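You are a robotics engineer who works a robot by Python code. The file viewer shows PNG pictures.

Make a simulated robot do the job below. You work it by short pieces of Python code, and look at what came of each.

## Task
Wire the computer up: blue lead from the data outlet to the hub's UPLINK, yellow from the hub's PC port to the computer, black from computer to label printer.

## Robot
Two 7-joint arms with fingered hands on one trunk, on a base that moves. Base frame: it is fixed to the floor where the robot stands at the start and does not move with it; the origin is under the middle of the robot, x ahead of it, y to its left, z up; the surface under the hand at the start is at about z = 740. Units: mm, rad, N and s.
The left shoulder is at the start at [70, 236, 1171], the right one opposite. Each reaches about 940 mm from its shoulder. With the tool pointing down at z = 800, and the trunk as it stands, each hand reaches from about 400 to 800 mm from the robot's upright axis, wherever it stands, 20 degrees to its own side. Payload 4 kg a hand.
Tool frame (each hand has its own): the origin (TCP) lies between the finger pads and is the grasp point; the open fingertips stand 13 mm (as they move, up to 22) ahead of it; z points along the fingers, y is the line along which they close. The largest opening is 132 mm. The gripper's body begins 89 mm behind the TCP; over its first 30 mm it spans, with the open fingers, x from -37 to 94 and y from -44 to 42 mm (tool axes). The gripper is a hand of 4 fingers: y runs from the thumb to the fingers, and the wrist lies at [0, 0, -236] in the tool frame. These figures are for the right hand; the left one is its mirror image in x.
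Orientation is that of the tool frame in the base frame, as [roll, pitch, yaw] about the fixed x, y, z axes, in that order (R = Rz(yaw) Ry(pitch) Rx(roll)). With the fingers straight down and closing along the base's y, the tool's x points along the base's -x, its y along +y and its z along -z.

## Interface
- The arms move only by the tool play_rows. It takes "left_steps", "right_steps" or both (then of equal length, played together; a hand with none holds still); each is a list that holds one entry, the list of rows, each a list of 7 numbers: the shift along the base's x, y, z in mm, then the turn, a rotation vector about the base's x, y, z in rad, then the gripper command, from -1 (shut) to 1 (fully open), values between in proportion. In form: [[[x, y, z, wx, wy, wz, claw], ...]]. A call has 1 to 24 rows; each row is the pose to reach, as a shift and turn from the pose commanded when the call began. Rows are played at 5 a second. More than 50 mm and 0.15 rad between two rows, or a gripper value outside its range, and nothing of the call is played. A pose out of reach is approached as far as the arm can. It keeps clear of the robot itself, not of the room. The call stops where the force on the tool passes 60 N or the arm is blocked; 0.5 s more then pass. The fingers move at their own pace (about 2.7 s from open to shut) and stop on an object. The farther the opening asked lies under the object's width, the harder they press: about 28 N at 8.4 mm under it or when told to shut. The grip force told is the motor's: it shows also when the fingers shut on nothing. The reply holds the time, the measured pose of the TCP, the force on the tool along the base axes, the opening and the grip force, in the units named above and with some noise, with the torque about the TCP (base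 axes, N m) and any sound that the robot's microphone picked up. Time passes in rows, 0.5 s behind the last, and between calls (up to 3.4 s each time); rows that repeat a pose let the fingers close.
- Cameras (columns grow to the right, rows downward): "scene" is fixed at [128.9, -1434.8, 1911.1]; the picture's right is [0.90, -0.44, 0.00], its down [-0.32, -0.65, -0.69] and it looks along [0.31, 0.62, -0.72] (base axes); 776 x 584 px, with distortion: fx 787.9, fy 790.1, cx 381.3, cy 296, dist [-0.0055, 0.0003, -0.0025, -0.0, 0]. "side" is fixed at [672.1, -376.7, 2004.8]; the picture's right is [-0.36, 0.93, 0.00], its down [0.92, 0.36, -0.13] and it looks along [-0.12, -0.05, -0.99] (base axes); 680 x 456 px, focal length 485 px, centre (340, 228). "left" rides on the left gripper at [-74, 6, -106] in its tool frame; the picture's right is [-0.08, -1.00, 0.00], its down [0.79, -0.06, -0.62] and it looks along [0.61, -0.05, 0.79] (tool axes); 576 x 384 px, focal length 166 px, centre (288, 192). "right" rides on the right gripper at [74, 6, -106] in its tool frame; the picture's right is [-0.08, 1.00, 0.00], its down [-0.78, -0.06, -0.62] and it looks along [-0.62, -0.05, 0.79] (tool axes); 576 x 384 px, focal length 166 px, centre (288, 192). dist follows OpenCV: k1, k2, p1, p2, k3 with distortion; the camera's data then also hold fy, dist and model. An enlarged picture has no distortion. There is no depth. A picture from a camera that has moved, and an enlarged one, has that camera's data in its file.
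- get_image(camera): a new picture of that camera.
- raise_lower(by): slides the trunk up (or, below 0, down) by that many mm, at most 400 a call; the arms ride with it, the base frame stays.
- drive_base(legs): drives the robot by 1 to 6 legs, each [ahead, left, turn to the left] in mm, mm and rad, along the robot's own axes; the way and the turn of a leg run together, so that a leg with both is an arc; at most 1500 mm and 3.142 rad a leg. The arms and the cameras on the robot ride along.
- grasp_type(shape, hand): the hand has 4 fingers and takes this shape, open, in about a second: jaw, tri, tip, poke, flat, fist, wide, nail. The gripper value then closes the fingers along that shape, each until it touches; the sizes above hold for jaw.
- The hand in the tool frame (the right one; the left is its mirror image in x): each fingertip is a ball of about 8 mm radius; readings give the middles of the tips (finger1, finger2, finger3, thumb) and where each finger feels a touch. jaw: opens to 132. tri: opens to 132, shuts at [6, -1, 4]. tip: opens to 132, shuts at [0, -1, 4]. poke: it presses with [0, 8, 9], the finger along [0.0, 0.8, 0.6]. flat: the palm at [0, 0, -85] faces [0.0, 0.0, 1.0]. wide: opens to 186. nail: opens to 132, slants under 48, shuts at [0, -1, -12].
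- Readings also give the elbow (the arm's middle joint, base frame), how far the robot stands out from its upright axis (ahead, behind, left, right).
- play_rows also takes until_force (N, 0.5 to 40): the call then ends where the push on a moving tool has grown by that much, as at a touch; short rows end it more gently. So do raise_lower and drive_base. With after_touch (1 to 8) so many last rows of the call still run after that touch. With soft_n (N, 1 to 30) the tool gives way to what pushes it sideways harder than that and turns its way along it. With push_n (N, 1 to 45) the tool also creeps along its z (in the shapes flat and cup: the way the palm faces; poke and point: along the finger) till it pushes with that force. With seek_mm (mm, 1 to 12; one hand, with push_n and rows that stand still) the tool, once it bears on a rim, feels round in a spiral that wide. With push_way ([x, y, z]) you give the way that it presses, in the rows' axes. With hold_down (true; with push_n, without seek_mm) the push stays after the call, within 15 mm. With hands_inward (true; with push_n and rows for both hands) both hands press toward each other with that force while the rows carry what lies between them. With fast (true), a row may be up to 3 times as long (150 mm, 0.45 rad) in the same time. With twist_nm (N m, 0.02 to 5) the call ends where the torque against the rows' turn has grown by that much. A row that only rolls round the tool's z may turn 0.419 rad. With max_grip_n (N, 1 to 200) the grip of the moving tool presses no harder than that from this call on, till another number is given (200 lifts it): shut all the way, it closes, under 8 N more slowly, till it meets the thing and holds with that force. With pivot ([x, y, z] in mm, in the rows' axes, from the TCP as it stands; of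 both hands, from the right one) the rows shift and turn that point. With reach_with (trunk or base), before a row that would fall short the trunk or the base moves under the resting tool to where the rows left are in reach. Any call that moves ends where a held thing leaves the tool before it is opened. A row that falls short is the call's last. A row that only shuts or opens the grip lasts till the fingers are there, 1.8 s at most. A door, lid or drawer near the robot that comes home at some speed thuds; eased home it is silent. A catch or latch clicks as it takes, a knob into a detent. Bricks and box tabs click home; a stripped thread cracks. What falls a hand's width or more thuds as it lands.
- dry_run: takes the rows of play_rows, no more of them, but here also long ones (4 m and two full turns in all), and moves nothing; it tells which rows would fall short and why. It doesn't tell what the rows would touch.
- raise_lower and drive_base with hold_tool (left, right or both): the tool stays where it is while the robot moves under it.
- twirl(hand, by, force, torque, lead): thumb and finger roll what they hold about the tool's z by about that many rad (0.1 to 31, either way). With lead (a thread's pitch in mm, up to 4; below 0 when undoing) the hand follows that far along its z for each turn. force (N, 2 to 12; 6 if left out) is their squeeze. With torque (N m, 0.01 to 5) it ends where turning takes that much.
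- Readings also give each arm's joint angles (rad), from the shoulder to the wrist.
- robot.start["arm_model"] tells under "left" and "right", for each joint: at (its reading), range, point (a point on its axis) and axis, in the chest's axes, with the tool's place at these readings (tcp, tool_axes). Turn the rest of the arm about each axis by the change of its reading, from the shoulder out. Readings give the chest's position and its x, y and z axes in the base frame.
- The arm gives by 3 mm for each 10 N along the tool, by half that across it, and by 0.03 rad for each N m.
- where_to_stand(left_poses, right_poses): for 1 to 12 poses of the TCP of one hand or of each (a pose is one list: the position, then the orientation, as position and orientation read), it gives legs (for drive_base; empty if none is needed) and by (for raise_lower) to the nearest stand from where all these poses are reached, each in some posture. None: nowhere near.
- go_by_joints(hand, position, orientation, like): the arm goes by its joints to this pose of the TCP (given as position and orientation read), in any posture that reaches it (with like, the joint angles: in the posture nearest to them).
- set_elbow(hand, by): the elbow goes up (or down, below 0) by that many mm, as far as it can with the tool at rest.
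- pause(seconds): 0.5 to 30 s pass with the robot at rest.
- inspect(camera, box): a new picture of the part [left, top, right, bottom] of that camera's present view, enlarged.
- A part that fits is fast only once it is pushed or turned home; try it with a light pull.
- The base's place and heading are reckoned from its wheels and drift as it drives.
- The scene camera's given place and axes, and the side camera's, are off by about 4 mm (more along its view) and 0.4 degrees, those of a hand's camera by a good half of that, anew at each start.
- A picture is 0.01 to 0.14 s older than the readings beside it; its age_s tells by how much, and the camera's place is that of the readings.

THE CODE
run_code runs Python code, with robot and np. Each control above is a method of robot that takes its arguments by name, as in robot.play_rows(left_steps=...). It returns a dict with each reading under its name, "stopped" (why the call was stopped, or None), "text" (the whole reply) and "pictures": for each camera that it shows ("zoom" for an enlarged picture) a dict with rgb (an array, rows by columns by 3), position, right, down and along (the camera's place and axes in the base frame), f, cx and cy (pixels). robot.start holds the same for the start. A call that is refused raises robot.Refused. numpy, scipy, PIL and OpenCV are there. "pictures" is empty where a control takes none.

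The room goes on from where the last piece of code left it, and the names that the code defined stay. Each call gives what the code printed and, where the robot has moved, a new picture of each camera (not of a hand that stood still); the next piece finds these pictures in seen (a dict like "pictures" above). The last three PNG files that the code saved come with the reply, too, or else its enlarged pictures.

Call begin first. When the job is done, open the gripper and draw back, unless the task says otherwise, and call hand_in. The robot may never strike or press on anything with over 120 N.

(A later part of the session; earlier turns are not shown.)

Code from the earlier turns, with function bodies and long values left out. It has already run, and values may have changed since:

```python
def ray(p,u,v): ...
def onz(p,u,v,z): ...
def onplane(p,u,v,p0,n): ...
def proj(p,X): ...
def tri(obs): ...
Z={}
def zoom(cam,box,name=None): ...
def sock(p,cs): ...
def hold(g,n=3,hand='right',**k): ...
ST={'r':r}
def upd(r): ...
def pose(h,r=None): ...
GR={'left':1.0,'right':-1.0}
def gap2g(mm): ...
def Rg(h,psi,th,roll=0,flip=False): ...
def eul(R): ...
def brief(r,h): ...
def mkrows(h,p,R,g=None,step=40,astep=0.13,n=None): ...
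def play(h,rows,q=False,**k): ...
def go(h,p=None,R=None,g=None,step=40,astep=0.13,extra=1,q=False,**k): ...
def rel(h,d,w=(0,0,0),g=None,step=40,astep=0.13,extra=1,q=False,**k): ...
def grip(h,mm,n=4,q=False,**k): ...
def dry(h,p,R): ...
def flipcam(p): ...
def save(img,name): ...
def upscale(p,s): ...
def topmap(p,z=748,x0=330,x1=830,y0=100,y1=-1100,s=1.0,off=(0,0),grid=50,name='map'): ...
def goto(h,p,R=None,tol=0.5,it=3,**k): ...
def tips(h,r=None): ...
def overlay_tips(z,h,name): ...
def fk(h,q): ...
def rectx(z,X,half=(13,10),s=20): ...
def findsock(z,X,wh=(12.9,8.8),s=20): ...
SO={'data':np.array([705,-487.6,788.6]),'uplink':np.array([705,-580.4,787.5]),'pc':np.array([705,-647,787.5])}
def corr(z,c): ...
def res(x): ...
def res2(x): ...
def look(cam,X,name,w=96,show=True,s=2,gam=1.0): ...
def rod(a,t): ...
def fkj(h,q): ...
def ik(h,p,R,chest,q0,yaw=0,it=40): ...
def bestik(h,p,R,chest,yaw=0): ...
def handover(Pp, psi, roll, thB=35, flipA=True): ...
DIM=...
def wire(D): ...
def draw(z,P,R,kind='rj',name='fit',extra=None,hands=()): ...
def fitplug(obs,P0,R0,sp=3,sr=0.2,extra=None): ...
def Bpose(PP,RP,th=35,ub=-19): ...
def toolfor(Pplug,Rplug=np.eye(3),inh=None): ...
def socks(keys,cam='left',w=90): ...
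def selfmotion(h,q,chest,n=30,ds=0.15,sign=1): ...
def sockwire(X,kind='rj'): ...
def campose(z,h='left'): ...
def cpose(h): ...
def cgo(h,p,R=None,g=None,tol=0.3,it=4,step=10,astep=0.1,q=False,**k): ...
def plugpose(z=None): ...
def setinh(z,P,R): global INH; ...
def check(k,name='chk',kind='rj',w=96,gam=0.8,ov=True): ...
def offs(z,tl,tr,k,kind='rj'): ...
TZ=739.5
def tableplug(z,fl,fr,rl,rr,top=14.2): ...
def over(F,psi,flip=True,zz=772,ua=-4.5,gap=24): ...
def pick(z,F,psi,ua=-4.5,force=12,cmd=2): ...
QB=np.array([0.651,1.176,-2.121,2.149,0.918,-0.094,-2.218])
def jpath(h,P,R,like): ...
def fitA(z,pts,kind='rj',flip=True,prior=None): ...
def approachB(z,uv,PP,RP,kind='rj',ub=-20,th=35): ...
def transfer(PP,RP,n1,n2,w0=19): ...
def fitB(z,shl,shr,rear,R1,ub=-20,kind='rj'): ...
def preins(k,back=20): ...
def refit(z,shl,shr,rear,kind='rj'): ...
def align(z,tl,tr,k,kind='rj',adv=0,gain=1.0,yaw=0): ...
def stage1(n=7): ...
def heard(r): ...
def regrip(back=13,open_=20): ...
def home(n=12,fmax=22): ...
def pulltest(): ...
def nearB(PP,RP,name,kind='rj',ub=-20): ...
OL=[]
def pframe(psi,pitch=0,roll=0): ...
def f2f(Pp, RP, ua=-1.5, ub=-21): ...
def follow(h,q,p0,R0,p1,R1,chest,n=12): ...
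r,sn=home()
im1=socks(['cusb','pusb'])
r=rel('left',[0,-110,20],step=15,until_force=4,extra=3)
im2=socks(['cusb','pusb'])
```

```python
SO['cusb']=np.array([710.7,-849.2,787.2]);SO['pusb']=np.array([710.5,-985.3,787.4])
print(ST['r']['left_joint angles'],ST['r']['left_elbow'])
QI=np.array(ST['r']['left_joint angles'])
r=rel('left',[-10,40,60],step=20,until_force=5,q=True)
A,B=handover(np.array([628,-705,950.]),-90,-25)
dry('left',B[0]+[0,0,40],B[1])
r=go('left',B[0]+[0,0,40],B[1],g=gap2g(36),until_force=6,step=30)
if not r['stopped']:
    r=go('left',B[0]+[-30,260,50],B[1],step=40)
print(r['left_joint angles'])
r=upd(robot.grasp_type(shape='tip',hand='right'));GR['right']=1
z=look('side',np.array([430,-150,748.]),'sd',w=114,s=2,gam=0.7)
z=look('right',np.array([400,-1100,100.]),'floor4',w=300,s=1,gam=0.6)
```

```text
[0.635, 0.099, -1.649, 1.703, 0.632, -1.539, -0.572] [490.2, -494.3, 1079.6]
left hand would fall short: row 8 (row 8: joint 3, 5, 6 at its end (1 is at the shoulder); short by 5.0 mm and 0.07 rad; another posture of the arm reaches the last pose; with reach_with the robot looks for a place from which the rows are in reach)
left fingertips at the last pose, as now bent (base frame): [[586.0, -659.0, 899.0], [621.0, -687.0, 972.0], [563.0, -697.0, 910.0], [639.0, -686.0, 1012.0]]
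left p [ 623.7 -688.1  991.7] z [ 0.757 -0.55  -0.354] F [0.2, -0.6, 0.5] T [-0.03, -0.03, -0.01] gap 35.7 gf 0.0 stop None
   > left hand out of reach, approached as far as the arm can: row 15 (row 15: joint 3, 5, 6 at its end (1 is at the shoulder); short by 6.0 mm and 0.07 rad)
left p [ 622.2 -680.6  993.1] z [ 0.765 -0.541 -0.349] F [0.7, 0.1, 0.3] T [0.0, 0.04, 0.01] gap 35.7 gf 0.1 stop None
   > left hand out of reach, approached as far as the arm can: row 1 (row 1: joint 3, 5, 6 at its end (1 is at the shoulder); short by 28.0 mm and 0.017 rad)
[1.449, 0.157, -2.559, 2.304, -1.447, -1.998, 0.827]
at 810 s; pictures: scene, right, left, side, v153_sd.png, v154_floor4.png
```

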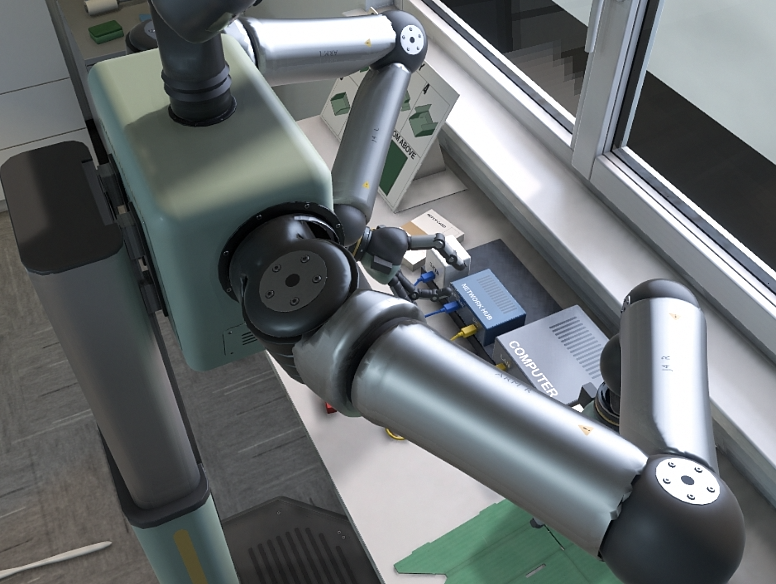

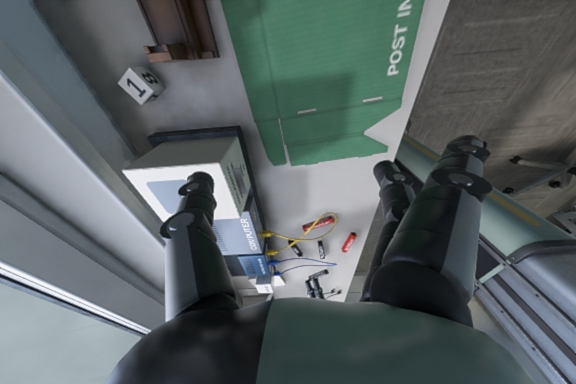

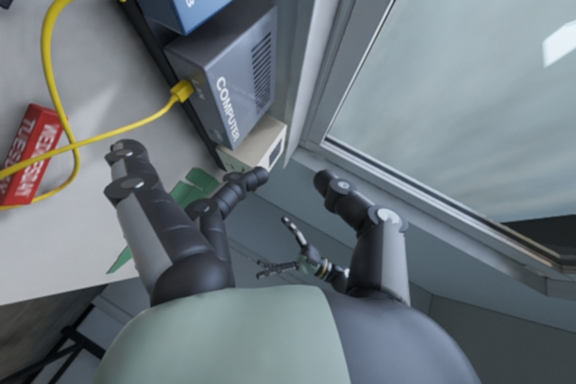

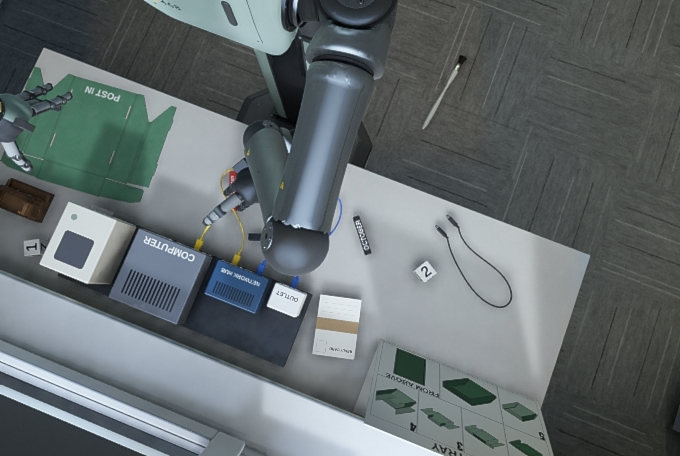

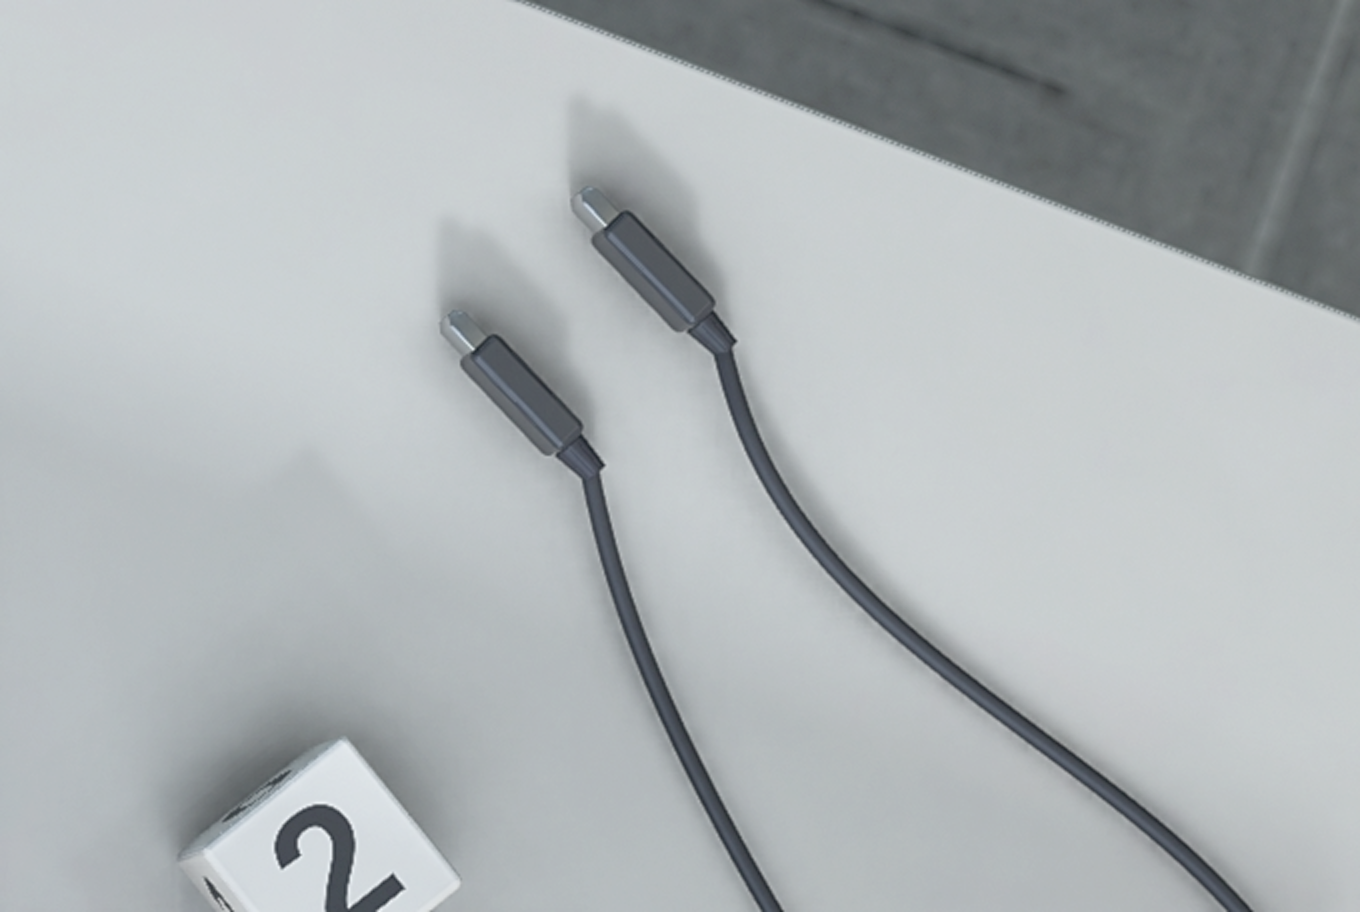

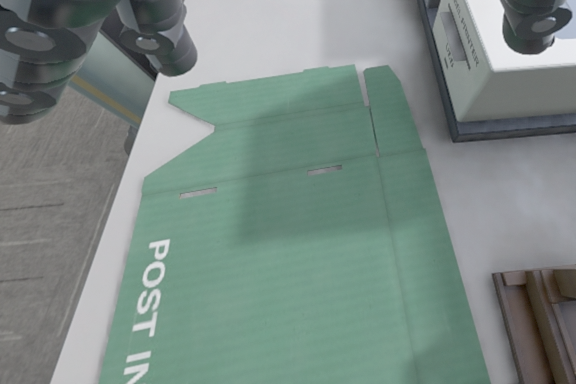

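```python
r=upd(robot.raise_lower(by=85));print(r['stopped'],r['chest position'],r['left_position'])
Ppark=B[0]+[-20,200,130]
q1=jpath('left',Ppark,B[1],[-0.244, 1.5, -1.103, 2.164, 0.771, 0.243, -1.939])
q1=jpath('left',B[0]+[0,60,130],B[1],QB)
```

```text
None [218.5, -734.1, 1448.7] [622.3, -682.1, 1076.7]
[-0.162  1.564 -1.088  2.265  0.636  0.076 -2.062] 0.0 0.25
[ 622. -677. 1078.] spare [ 570. -677.  992.] elbow [ 625. -459. 1379.]
[ 553. -630.  975.] spare [ 475. -642.  913.] elbow [ 582. -386. 1302.]
[ 455. -637.  913.] spare [ 360. -661.  893.] elbow [ 511. -316. 1254.]
[ 420. -666.  906.] spare [ 324. -695.  914.] elbow [ 429. -253. 1244.]
[ 468. -649.  927.] spare [ 371. -676.  928.] elbow [ 354. -203. 1274.]
[ 546. -567.  980.] spare [ 458. -589.  939.] elbow [ 305. -167. 1337.]
[ 605. -483. 1081.] spare [ 555. -477.  994.] elbow [ 295. -150. 1416.]
[ 0.617  1.18  -1.853  2.341  0.731 -0.33  -2.27 ] 0.0 0.17
[ 622. -677. 1078.] spare [ 570. -677.  992.] elbow [ 625. -459. 1379.]
[ 585. -622. 1001.] spare [ 515. -620.  928.] elbow [ 603. -404. 1338.]
[ 511. -616.  941.] spare [ 422. -614.  896.] elbow [ 568. -351. 1305.]
[ 461. -657.  925.] spare [ 363. -652.  903.] elbow [ 523. -301. 1285.]
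[ 473. -700.  950.] spare [ 376. -691.  927.] elbow [ 473. -257. 1278.]
[ 543. -695. 1005.] spare [ 458. -690.  952.] elbow [ 420. -218. 1288.]
[ 625. -623. 1081.] spare [ 575. -617.  994.] elbow [ 371. -187. 1313.]
at 812 s; pictures: scene, right, left, side
```

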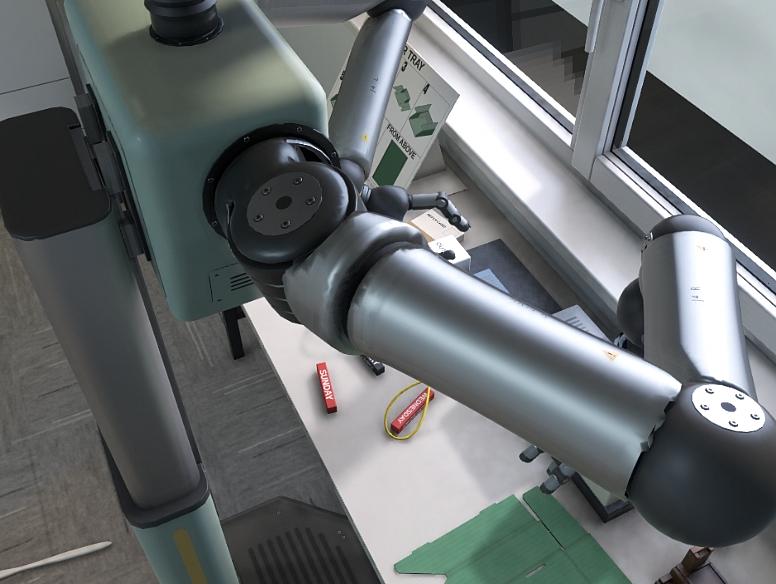

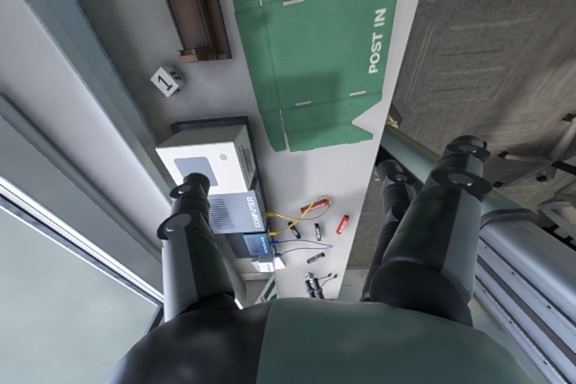

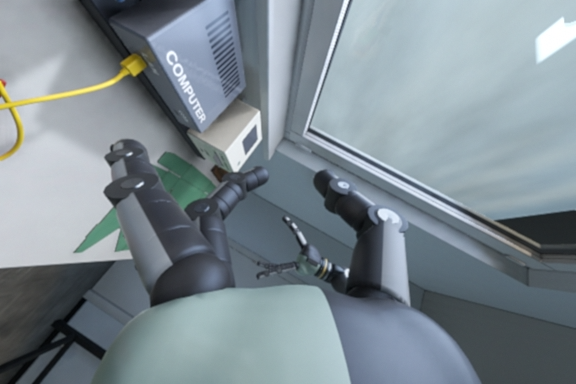

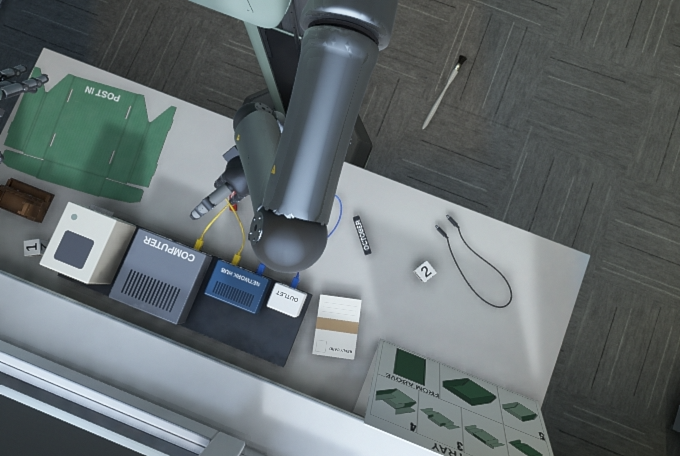

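```python
try:
    r=upd(robot.go_by_joints(hand='left',position=[float(x) for x in B[0]+[0,60,130]],orientation=[float(x) for x in eul(B[1])],like=[float(x) for x in q1]))
    print(r['stopped'],r['left_position'],r['left_joint angles'],r['left_wrist_force'])
except robot.Refused as e: print('refused',e)
```

```text
None [624.5, -621.8, 1080.5] [0.572, 1.19, -1.806, 2.346, 0.721, -0.319, -2.281] [0.2, 0.8, -1.0]
at 817 s; pictures: scene, left, side
```

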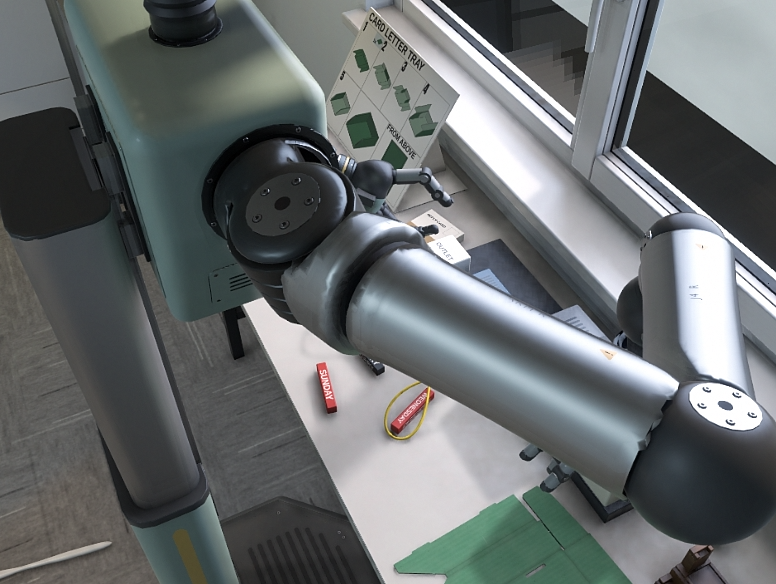

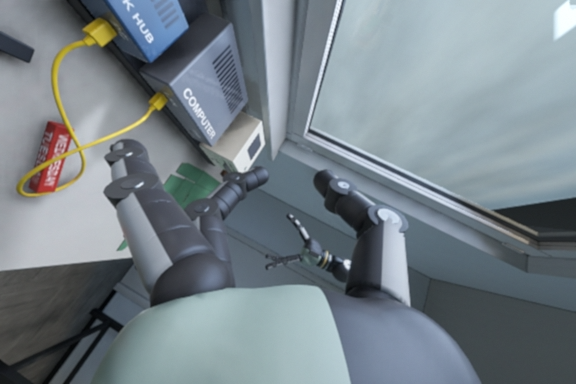

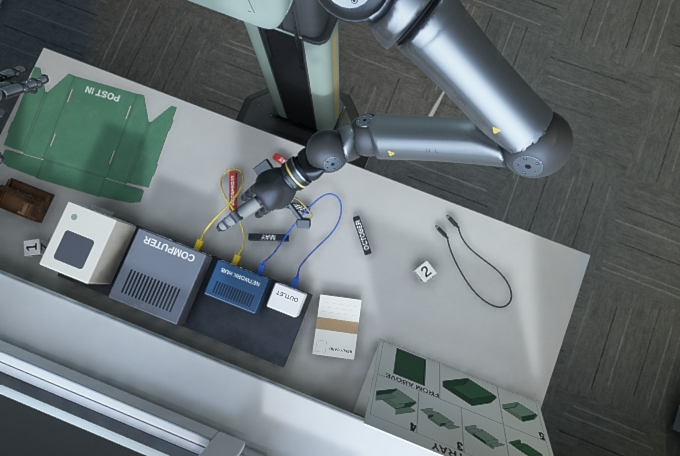

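```python
s=seen['side'];print(onz(s,590,255,739.5),onz(s,41,48,739.5))
r=go('left',B[0]+[-30,260,140],B[1],step=40)
dry('right',[260,-1330,1080],Rg('right',60,0))
p0r,R0r=cpose('right')
r=go('right',[260,-1330,1080],Rg('right',60,0),g=gap2g(26),until_force=6,step=30)
z=robot.get_image(camera='right')['pictures']['right'];Z['floor5']=z
im=topmap(z,z=0,x0=-500,x1=900,y0=-500,y1=-1800,s=0.6,grid=100,name='map')
```

```text
[345.023 196.062 739.5  ] [  349.509 -1390.279   739.5  ]
left p [ 595.4 -422.6 1093.5] z [ 0.74  -0.577 -0.347] F [0.6, 0.5, -0.2] T [0.04, -0.01, 0.01] gap 35.3 gf 0.0 stop None
every row is in reach
right fingertips at the last pose, as now bent (base frame): [[160.0, -1300.0, 1092.0], [195.0, -1294.0, 1074.0], [184.0, -1261.0, 1090.0], [324.0, -1368.0, 1077.0]]
right p [  259.7 -1329.6  1083.1] z [ 0.001 -0.002 -1.   ] F [-0.5, -0.3, 0.1] T [0.0, -0.05, 0.0] gap 27.0 gf 0.1 stop None
at 836 s; pictures: scene, right, left, side, v155_map.png
```

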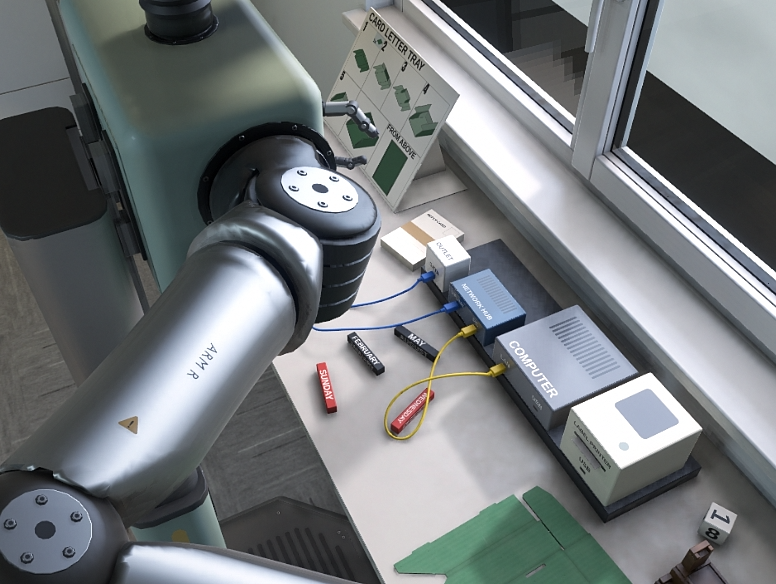

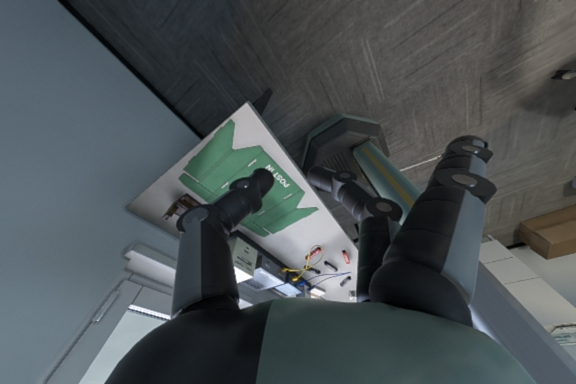

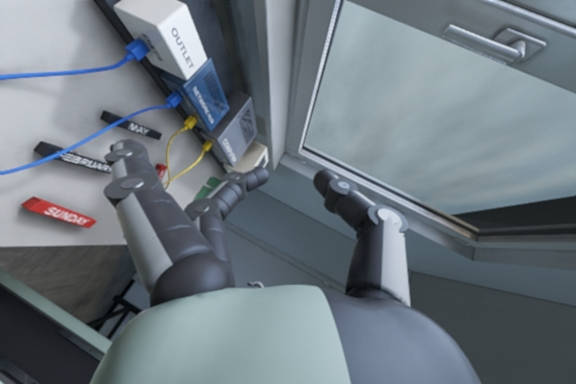

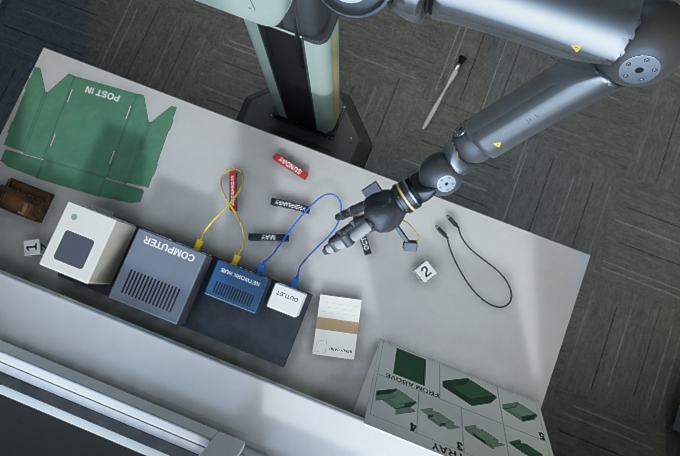

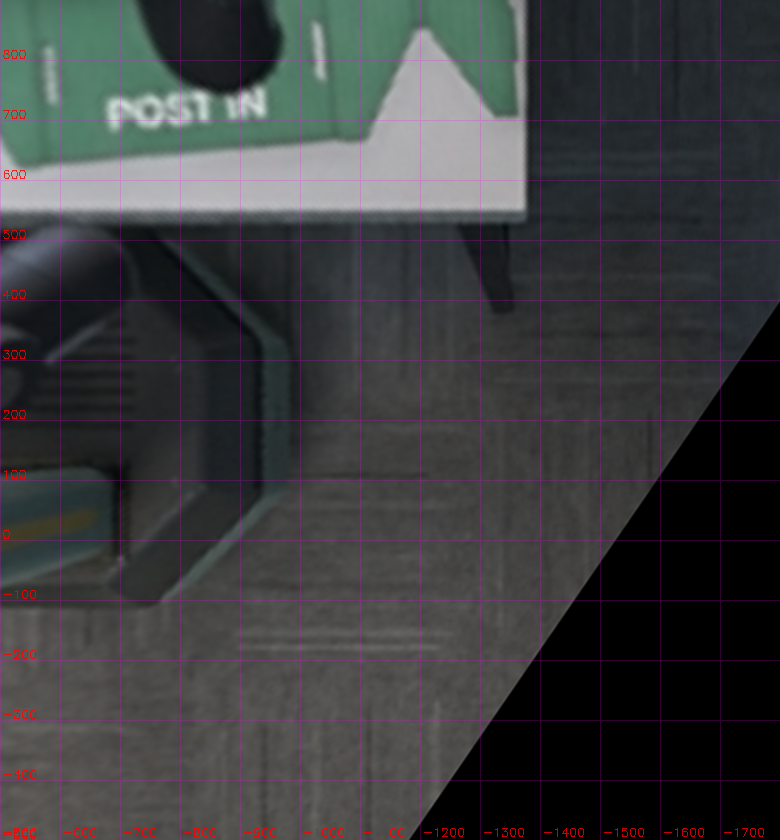

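```python
dry('right',p0r,R0r)
r=go('right',[590,-1060,1090],R0r,until_force=6,step=30);print(r['right_joint angles'])
z=Z['sd']
for a,b in (((617,219),(704,316)),((487,343),(571,440))):
    f_,r_=onz(z,*a,755.5),onz(z,*b,755.5);d=f_-r_;print(f_,np.linalg.norm(d),np.degrees(np.arctan2(d[1],d[0])))
print('T',np.linalg.norm(onz(z,607,229,755.5)-onz(z,627,210,755.5)),np.linalg.norm(onz(z,692,327,755.5)-onz(z,716,306,755.5)))
print('die',onz(z,321,850,779.5))
qn=np.array(r['right_joint angles'])
for cy in (-130,-200,-280):
  for cz in (1280,1357):
    c=np.array([215,cy,cz*1.]);q,e,m,el=follow('right',qn,[590,cy-327,cz-358],R0r,[450,-200,cz-450],Rg('right',65,0),c)
    q,e2,m2,el=follow('right',q,[450,-200,cz-450],Rg('right',65,0),[393,-175,757],Rg('right',65,0),c);print(cy,cz,q.round(2),round(max(e,e2)),round(min(m,m2),2),el.round())
```

```text
every row is in reach
right fingertips at the last pose, as now bent (base frame): [[496.0, -1112.0, 1100.0], [578.0, -1088.0, 1082.0], [496.0, -1066.0, 1100.0], [621.0, -1088.0, 1084.0]]
right p [  590.6 -1059.7  1087.3] z [-0.011  0.002 -1.   ] F [0.3, -0.3, -1.0] T [0.02, 0.02, -0.02] gap 27.0 gf 0.0 stop None
[1.506, 1.227, -1.695, 2.243, -1.443, -0.12, -0.569]
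[ 387.705 -181.112  755.5  ] 28.14218698092687 -118.06655741118469
[ 423.724 -198.28   755.5  ] 27.63783315202464 -118.90938673846505
T 6.143939562089119 7.082620916193264
die [ 542.812 -197.736  779.5  ]
-130 1280 [ 1.27  0.01 -2.23  2.21 -1.19 -0.63  1.04] 0 0.06 [ 608. -343. 1159.]
-130 1357 [ 0.96  0.19 -2.12  1.96 -1.17 -0.8   0.64] 0 0.06 [ 556. -405. 1146.]
-200 1280 [ 1.25 -0.17 -2.16  2.05 -1.23 -0.52  1.08] 0 0.09 [ 598. -351. 1159.]
-200 1357 [ 0.96 -0.02 -2.11  1.81 -1.22 -0.71  0.74] 0 0.09 [ 558. -399. 1147.]
-280 1280 [ 1.2  -0.33 -2.08  1.81 -1.28 -0.43  1.03] 0 0.07 [ 575. -376. 1150.]
-280 1357 [ 0.89 -0.21 -2.03  1.58 -1.28 -0.66  0.7 ] 0 0.11 [ 534. -415. 1138.]
at 854 s; pictures: scene, right, side
```

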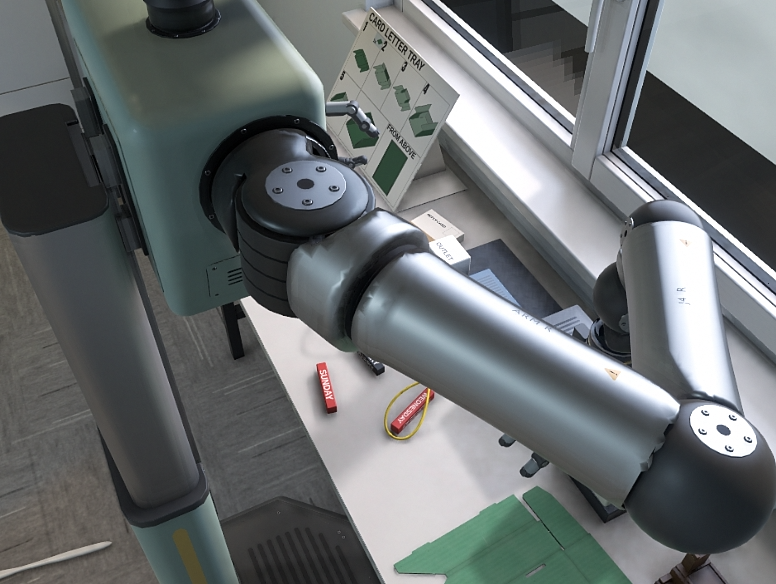

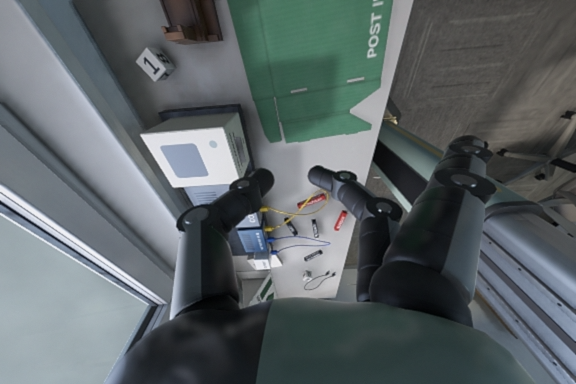

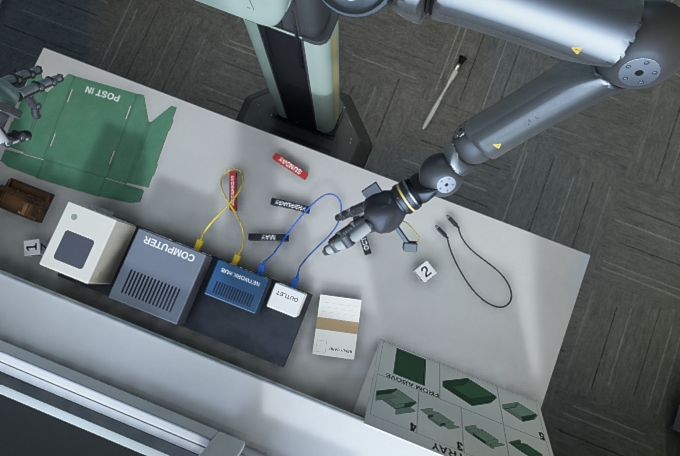

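```python
x,y,hd=ST['r']['robot x, y, heading'];print(x,y,hd)
dx,dy=214-x,-205-y
r=upd(robot.drive_base(legs=[[float(dx*np.cos(hd)+dy*np.sin(hd)),float(-dx*np.sin(hd)+dy*np.cos(hd)),0]]));print(r['stopped'],r['robot x, y, heading'],r['left_position'],r['right_position'])
r=upd(robot.raise_lower(by=-85));print(r['stopped'],r['chest position'])
dry('right',[440,-190,860],Rg('right',62,0))
r=go('right',[520,-260,940],Rg('right',62,0),until_force=6,step=30,q=True)
r=go('right',[410,-180,815],Rg('right',62,0),until_force=5,step=20,extra=3);print(r['right_joint angles'])
z=look('right',np.array([405,-180,750.]),'u1',w=130,s=2,gam=0.6)
```

```text
212.0 -732.6 -0.001
None [211.6, -222.5, 0.01] [589.7, 92.1, 1095.1] [592.8, -546.2, 1087.6]
None [213.7, -221.4, 1371.4]
every row is in reach
right fingertips at the last pose, as now bent (base frame): [[338.0, -161.0, 872.0], [422.0, -180.0, 855.0], [361.0, -121.0, 872.0], [460.0, -200.0, 857.0]]
right p [ 414.  -181.7  815.3] z [ 0.002 -0.002 -1.   ] F [0.57, -0.08, 0.14] T [-0.04, -0.01, 0.03] gap 27.0 gf 0.1 stop None
[1.178, -0.143, -2.185, 1.885, -1.159, -0.539, 0.963]
at 880 s; pictures: scene, right, left, side, v156_u1.png
```

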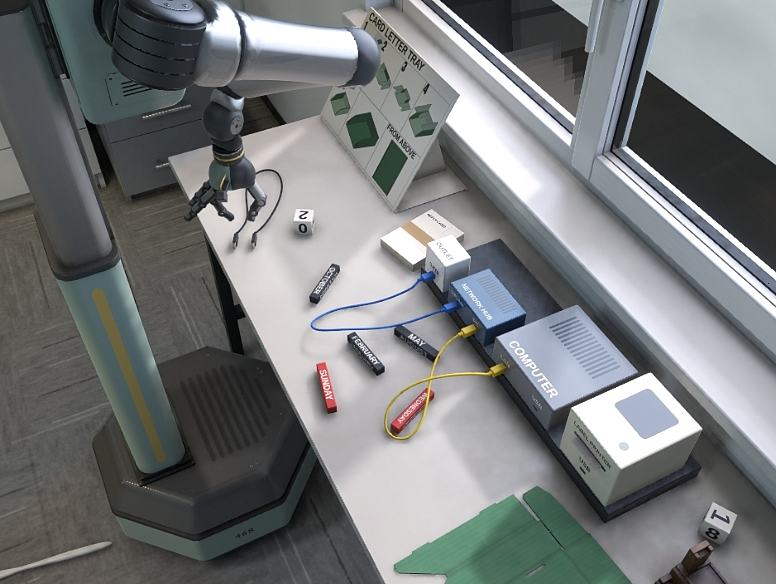

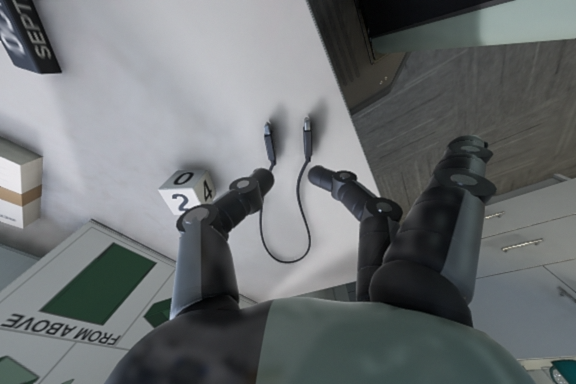

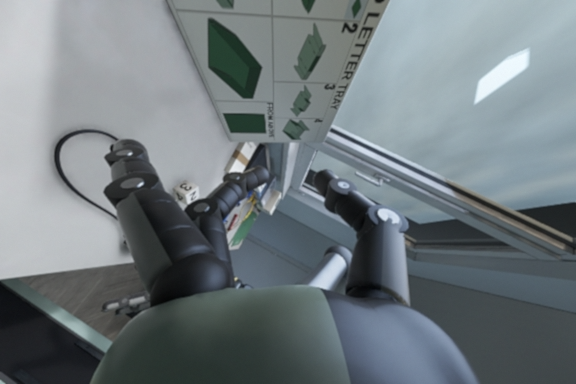

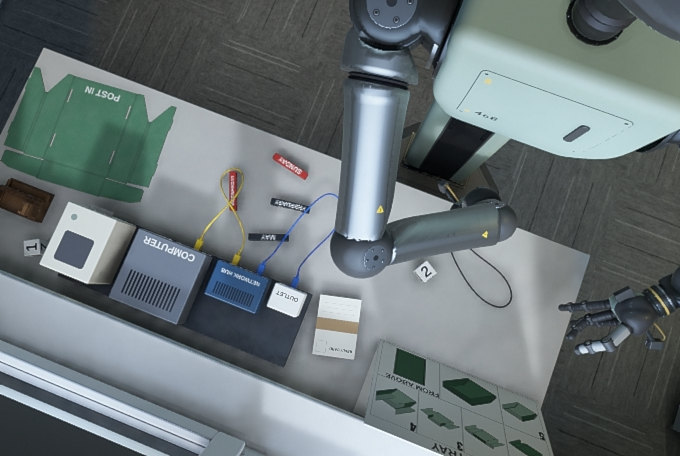

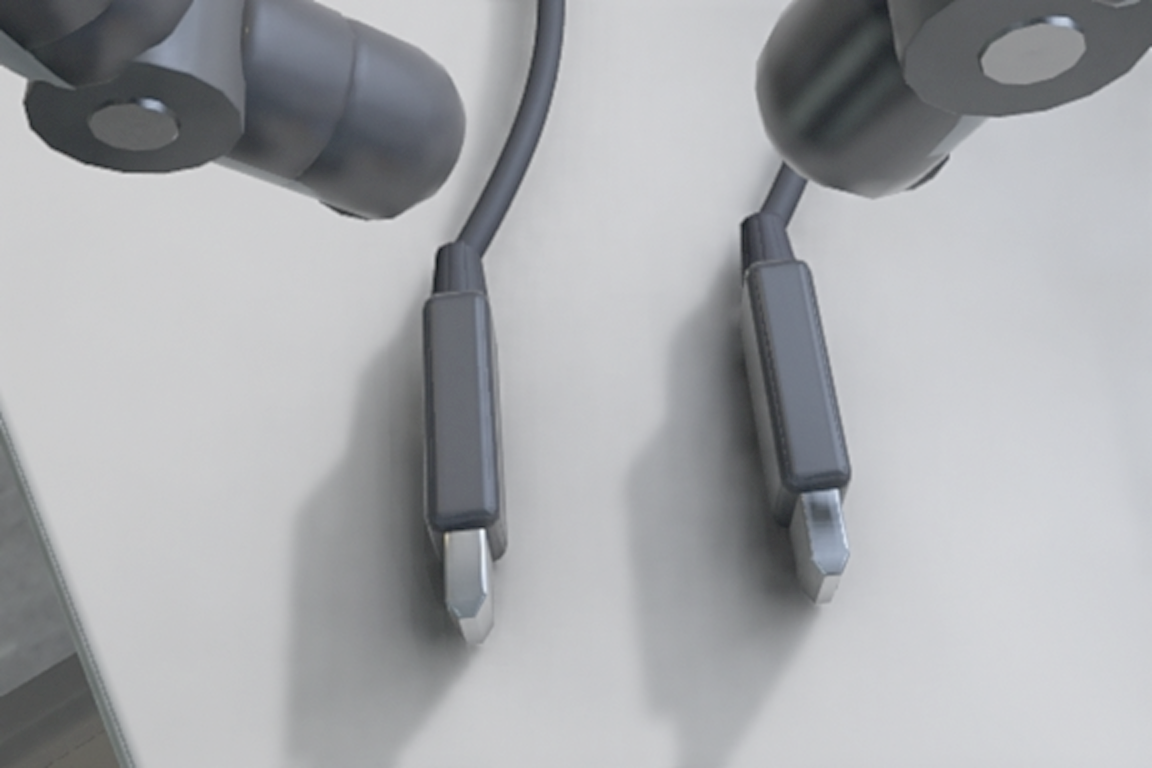

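```python
z=Z['u1']
F1,psi1=tableplug(z,(425,523),(499,521),(423,294),(489,292),top=15.5)
F2,psi2=tableplug(z,(781,483),(851,480),(748,264),(809,261),top=15.5)
u_=pframe(psi1)[:,0];n_=pframe(psi1)[:,1]
for nm,uv,h in (('rootL',(444,531),14),('rootR',(485,530),14),('shL',(446,601),14),('shR',(488,599),14),('tipL',(457,616),13.2),('tipR',(474,615),13.2),('btipL',(468,643),2.8),('btipR',(483,642),2.8),('bfrontR',(507,558),0.4),('boot end',(456,243),11)):
    X=onz(z,*uv,TZ+h)-F1;print(nm,round(X@u_,1),round(X@n_,1))
```

```text
front [ 388.326 -188.404  755.   ] psi -117.3 L 27.7 T 8.2
front [ 424.032 -206.102  755.   ] psi -117.6 L 27.4 T 7.9
rootL -0.1 -2.1
rootR 0.2 2.4
shL 7.4 -2.1
shR 7.6 2.5
tipL 8.8 -1.0
tipR 8.9 0.9
btipL 9.1 -0.6
btipR 9.1 1.1
bfrontR -0.6 4.1
boot end -37.4 -0.2
at 880 s; pictures: none, as the robot has not moved
```

```python
DIM['usb']=dict(L=28,W=8,T=4,Ls=7.3,Ln=9,w=6,t=2.25,wt=5.2,tt=0.9)
r=over(F1,psi1,zz=775,gap=20)
z=look('right',F1,'u2',w=96,s=2,gam=0.6)
```

```text
right p [ 387.5 -184.8  775.1] z [ 0.004  0.005 -1.   ] F [-0.13, 0.48, 0.1] T [0.02, -0.02, 0.0] gap 19.5 gf 0.0 stop None
at 883 s; pictures: scene, right, side, v157_u2.png
```

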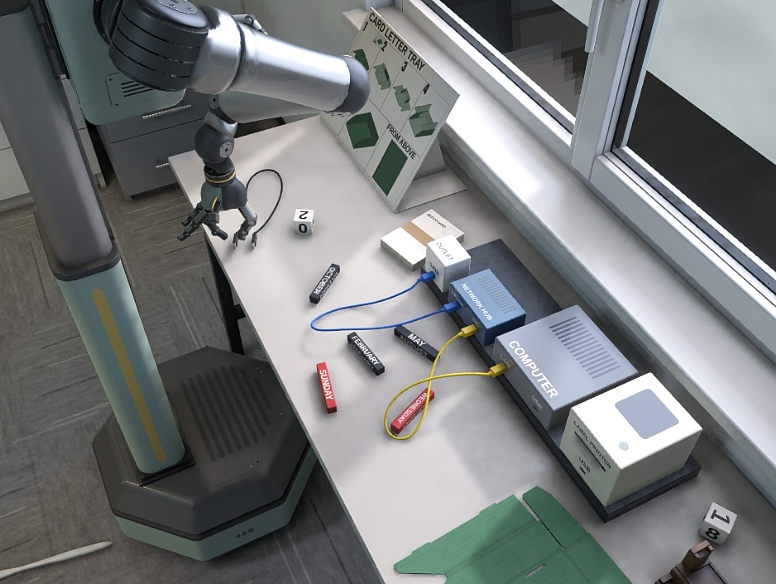

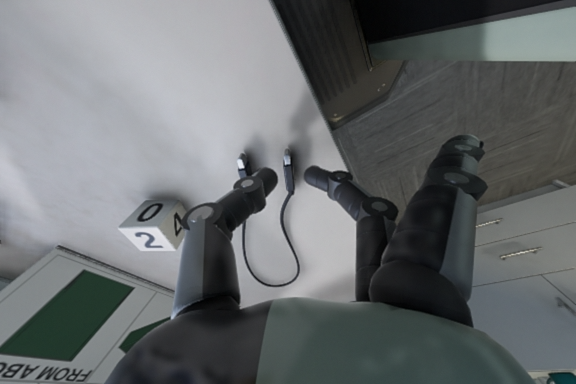

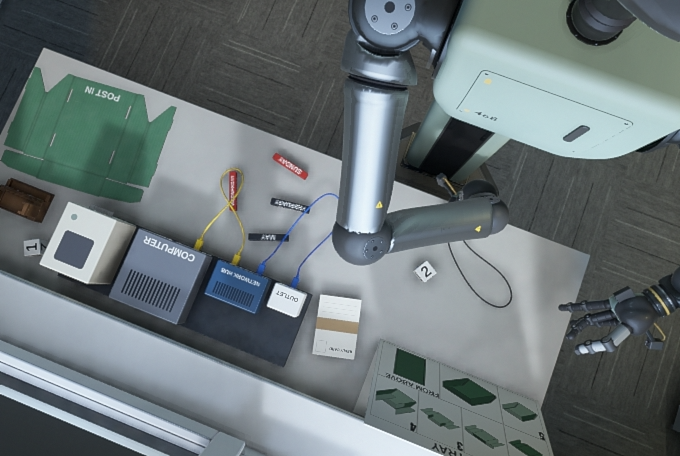

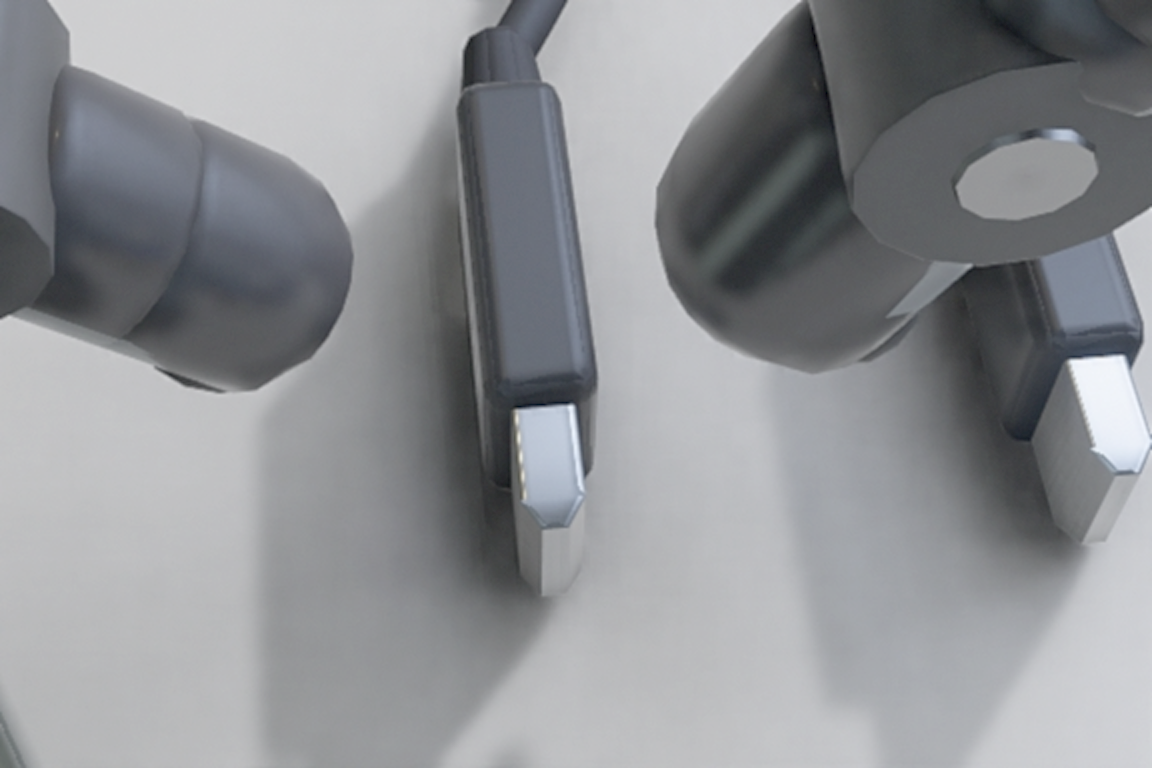

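```python
z=Z['u2']
F1,psi1=tableplug(z,(485,393),(596,385),(461,87),(555,82),top=15.5)
u_=pframe(psi1)[:,0];n_=pframe(psi1)[:,1]
for nm,uv,h in (('rootL',(513,408),14),('rootR',(576,404),14),('shL',(522,502),14),('shR',(585,497),14),('tipL',(542,529),13.2),('tipR',(568,527),13.2),('btipL',(544,597),2.8),('btipR',(566,595),2.8)):
    X=onz(z,*uv,TZ+h)-F1;print(nm,round(X@u_,1),round(X@n_,1))
r=pick(z,F1,psi1,ua=-4.5,force=13,cmd=0)
r=rel('right',[0,0,12],step=2,extra=3,until_force=3);print(r.get('right_touch'))
z=look('right',cpose('right')[0]-[0,0,6],'u3',w=96,s=2,gam=0.6)
```

```text
front [ 388.65 -187.33  755.  ] psi -117.1 L 27.4 T 7.9
rootL 0.1 -2.0
rootR 0.2 2.5
shL 7.4 -2.0
shR 7.4 2.3
tipL 9.2 -0.8
tipR 9.2 1.0
btipL 9.6 -0.6
btipR 9.6 1.0
corr [2.396 0.597]
right p [ 392.7 -183.5  754.7] z [ 0.002  0.001 -1.   ] F [0.5, -0.1, 0.4] T [0.02, -0.03, 0.02] gap 19.5 gf 0.0 stop stopped in row 11 (right hand): the force on the tool changed by as much as was asked; the commanded pose now lies on the row's line, as far along as the tool got
   > stopped in row 11 (right hand): the force on the tool changed by as much as was asked; the commanded pose now lies on the row's line, as far along as the tool got
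[None, None, None, [0.5, -21.9, 15.3]]
right p [ 393.1 -183.6  755.1] z [ 0.001 -0.001 -1.   ] F [0.08, -0.1, -0.06] T [-0.02, 0.01, 0.02] gap 6.2 gf 13.5 stop None
[None, [0.0, 4.2, 4.7], None, [-0.4, -5.6, 3.0]]
right p [ 392.4 -182.6  767.4] z [ 0.001 -0.001 -1.   ] F [-0.16, -0.07, -0.13] T [0.0, 0.0, 0.0] gap 6.2 gf 12.5 stop None
[None, [0.6, 2.6, 4.3], None, [-0.1, -5.4, 2.8]]
at 892 s; pictures: scene, right, side, v158_u3.png
```

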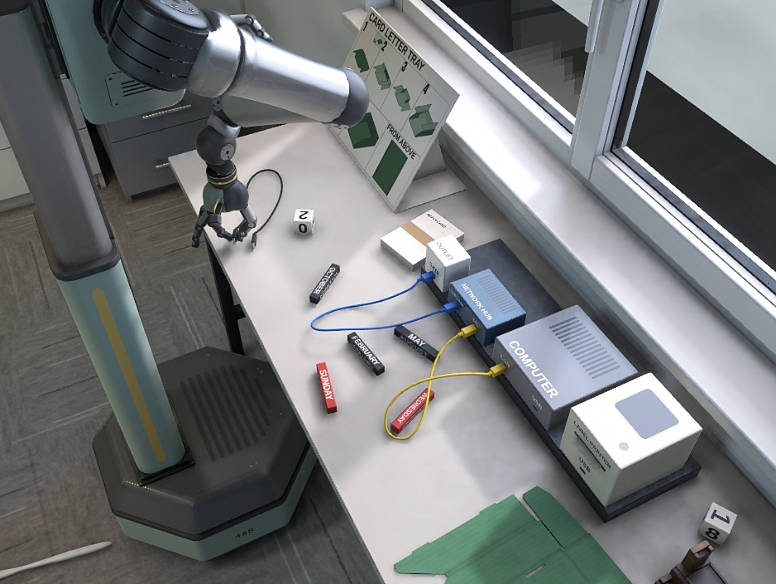

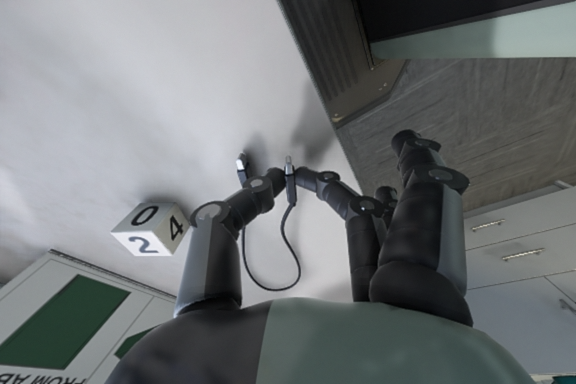

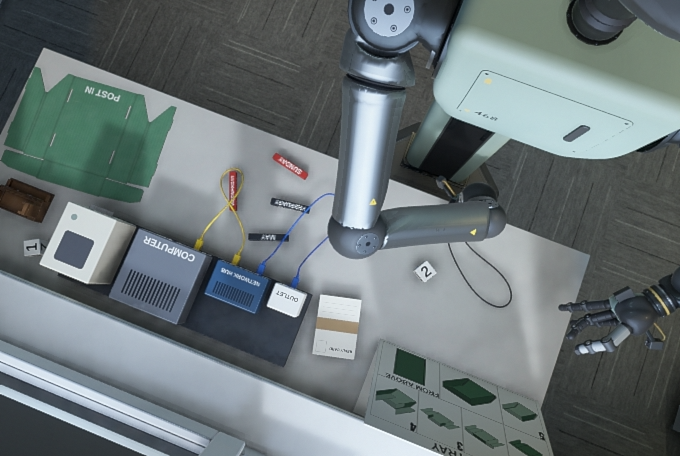

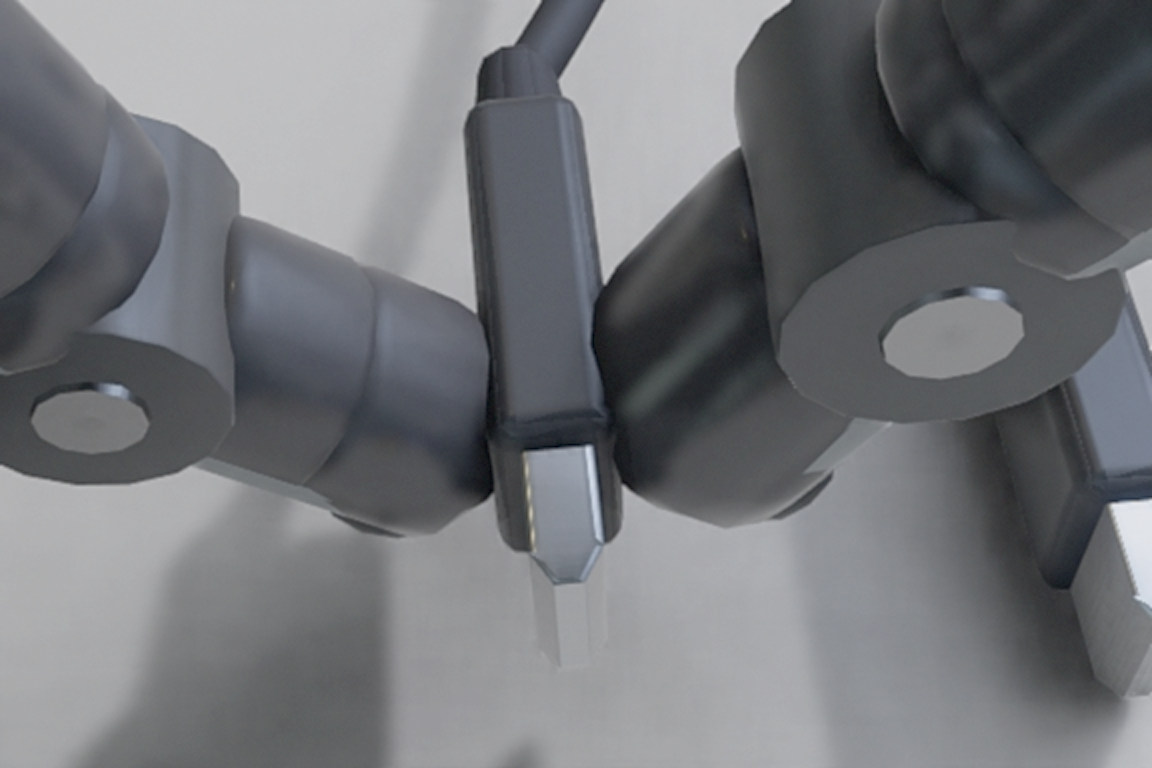

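```python
DIM['usb'].update(Ls=7.4,Ln=9.4,wt=5.3)
r=ST['r'];ch=np.array(r['chest position']);qa0=np.array(r['right_joint angles']);qb0=np.array(r['left_joint angles'])
for HP,ps,ro in (([410,-165,875],-120,-25),([410,-165,875],-135,-25),([430,-165,875],-120,-25),([410,-165,875],-120,-10),([450,-165,875],-110,-20)):
    A,B=handover(np.array(HP,float),ps,ro)
    qa,ea,ma,ela=follow('right',qa0,*cpose('right'),*A,ch);qb,eb,mb,elb=follow('left',qb0,*cpose('left'),*B,ch)
    print(HP,ps,ro,'A',qa.round(1),round(ea),round(ma,2),'B',qb.round(1),round(eb),round(mb,2),'wristB',(B[0]-236*B[1][:,2]).round(),'spareB',(B[0]+B[1]@[-23,100,-10]).round())
A,B=handover(np.array([410,-165,875.]),-120,-20)
dry('right',*A);dry('left',B[0]-40*B[1][:,2],B[1])
```

```text
[410, -165, 875] -120 -25 A [ 1.2  0.2 -1.9  2.  -1.  -0.2  0.6] 0 0.28 B [ 0.   1.1 -1.5  2.   0.3  0.3 -2.6] 0 0.34 wristB [335.  61. 958.] spareB [ 398. -104.  784.]
[410, -165, 875] -135 -25 A [ 1.1  0.3 -1.9  2.  -1.  -0.3  0.8] 0 0.28 B [ 0.2  1.1 -1.5  2.  -0.   0.3 -2.6] 0 0.35 wristB [395.  72. 958.] spareB [ 414. -103.  784.]
[430, -165, 875] -120 -25 A [ 1.2  0.2 -1.9  1.9 -1.  -0.1  0.6] 0 0.28 B [ 0.1  1.1 -1.5  2.   0.3  0.2 -2.6] 0 0.34 wristB [355.  61. 958.] spareB [ 418. -104.  784.]
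[410, -165, 875] -120 -10 A [ 1.3 -0.  -2.   2.  -1.1 -0.3  0.9] 0 0.25 B [ 0.   1.  -1.6  1.8  0.5  0.5 -2.7] 0 0.32 wristB [321.  68. 909.] spareB [ 420. -117.  776.]
[450, -165, 875] -110 -20 A [ 1.3  0.1 -2.   1.9 -1.1 -0.1  0.5] 0 0.27 B [-0.   1.  -1.5  2.   0.6  0.3 -2.6] 0 0.34 wristB [330.  46. 942.] spareB [ 435. -110.  780.]
every row is in reach
right fingertips at the last pose, as now bent (base frame): [[338.0, -145.0, 905.0], [405.0, -158.0, 881.0], [362.0, -106.0, 905.0], [423.0, -168.0, 875.0]]
every row is in reach
left fingertips at the last pose, as now bent (base frame): [[390.0, -71.0, 788.0], [398.0, -109.0, 860.0], [350.0, -93.0, 798.0], [414.0, -117.0, 911.0]]
at 892 s; pictures: scene, side
```

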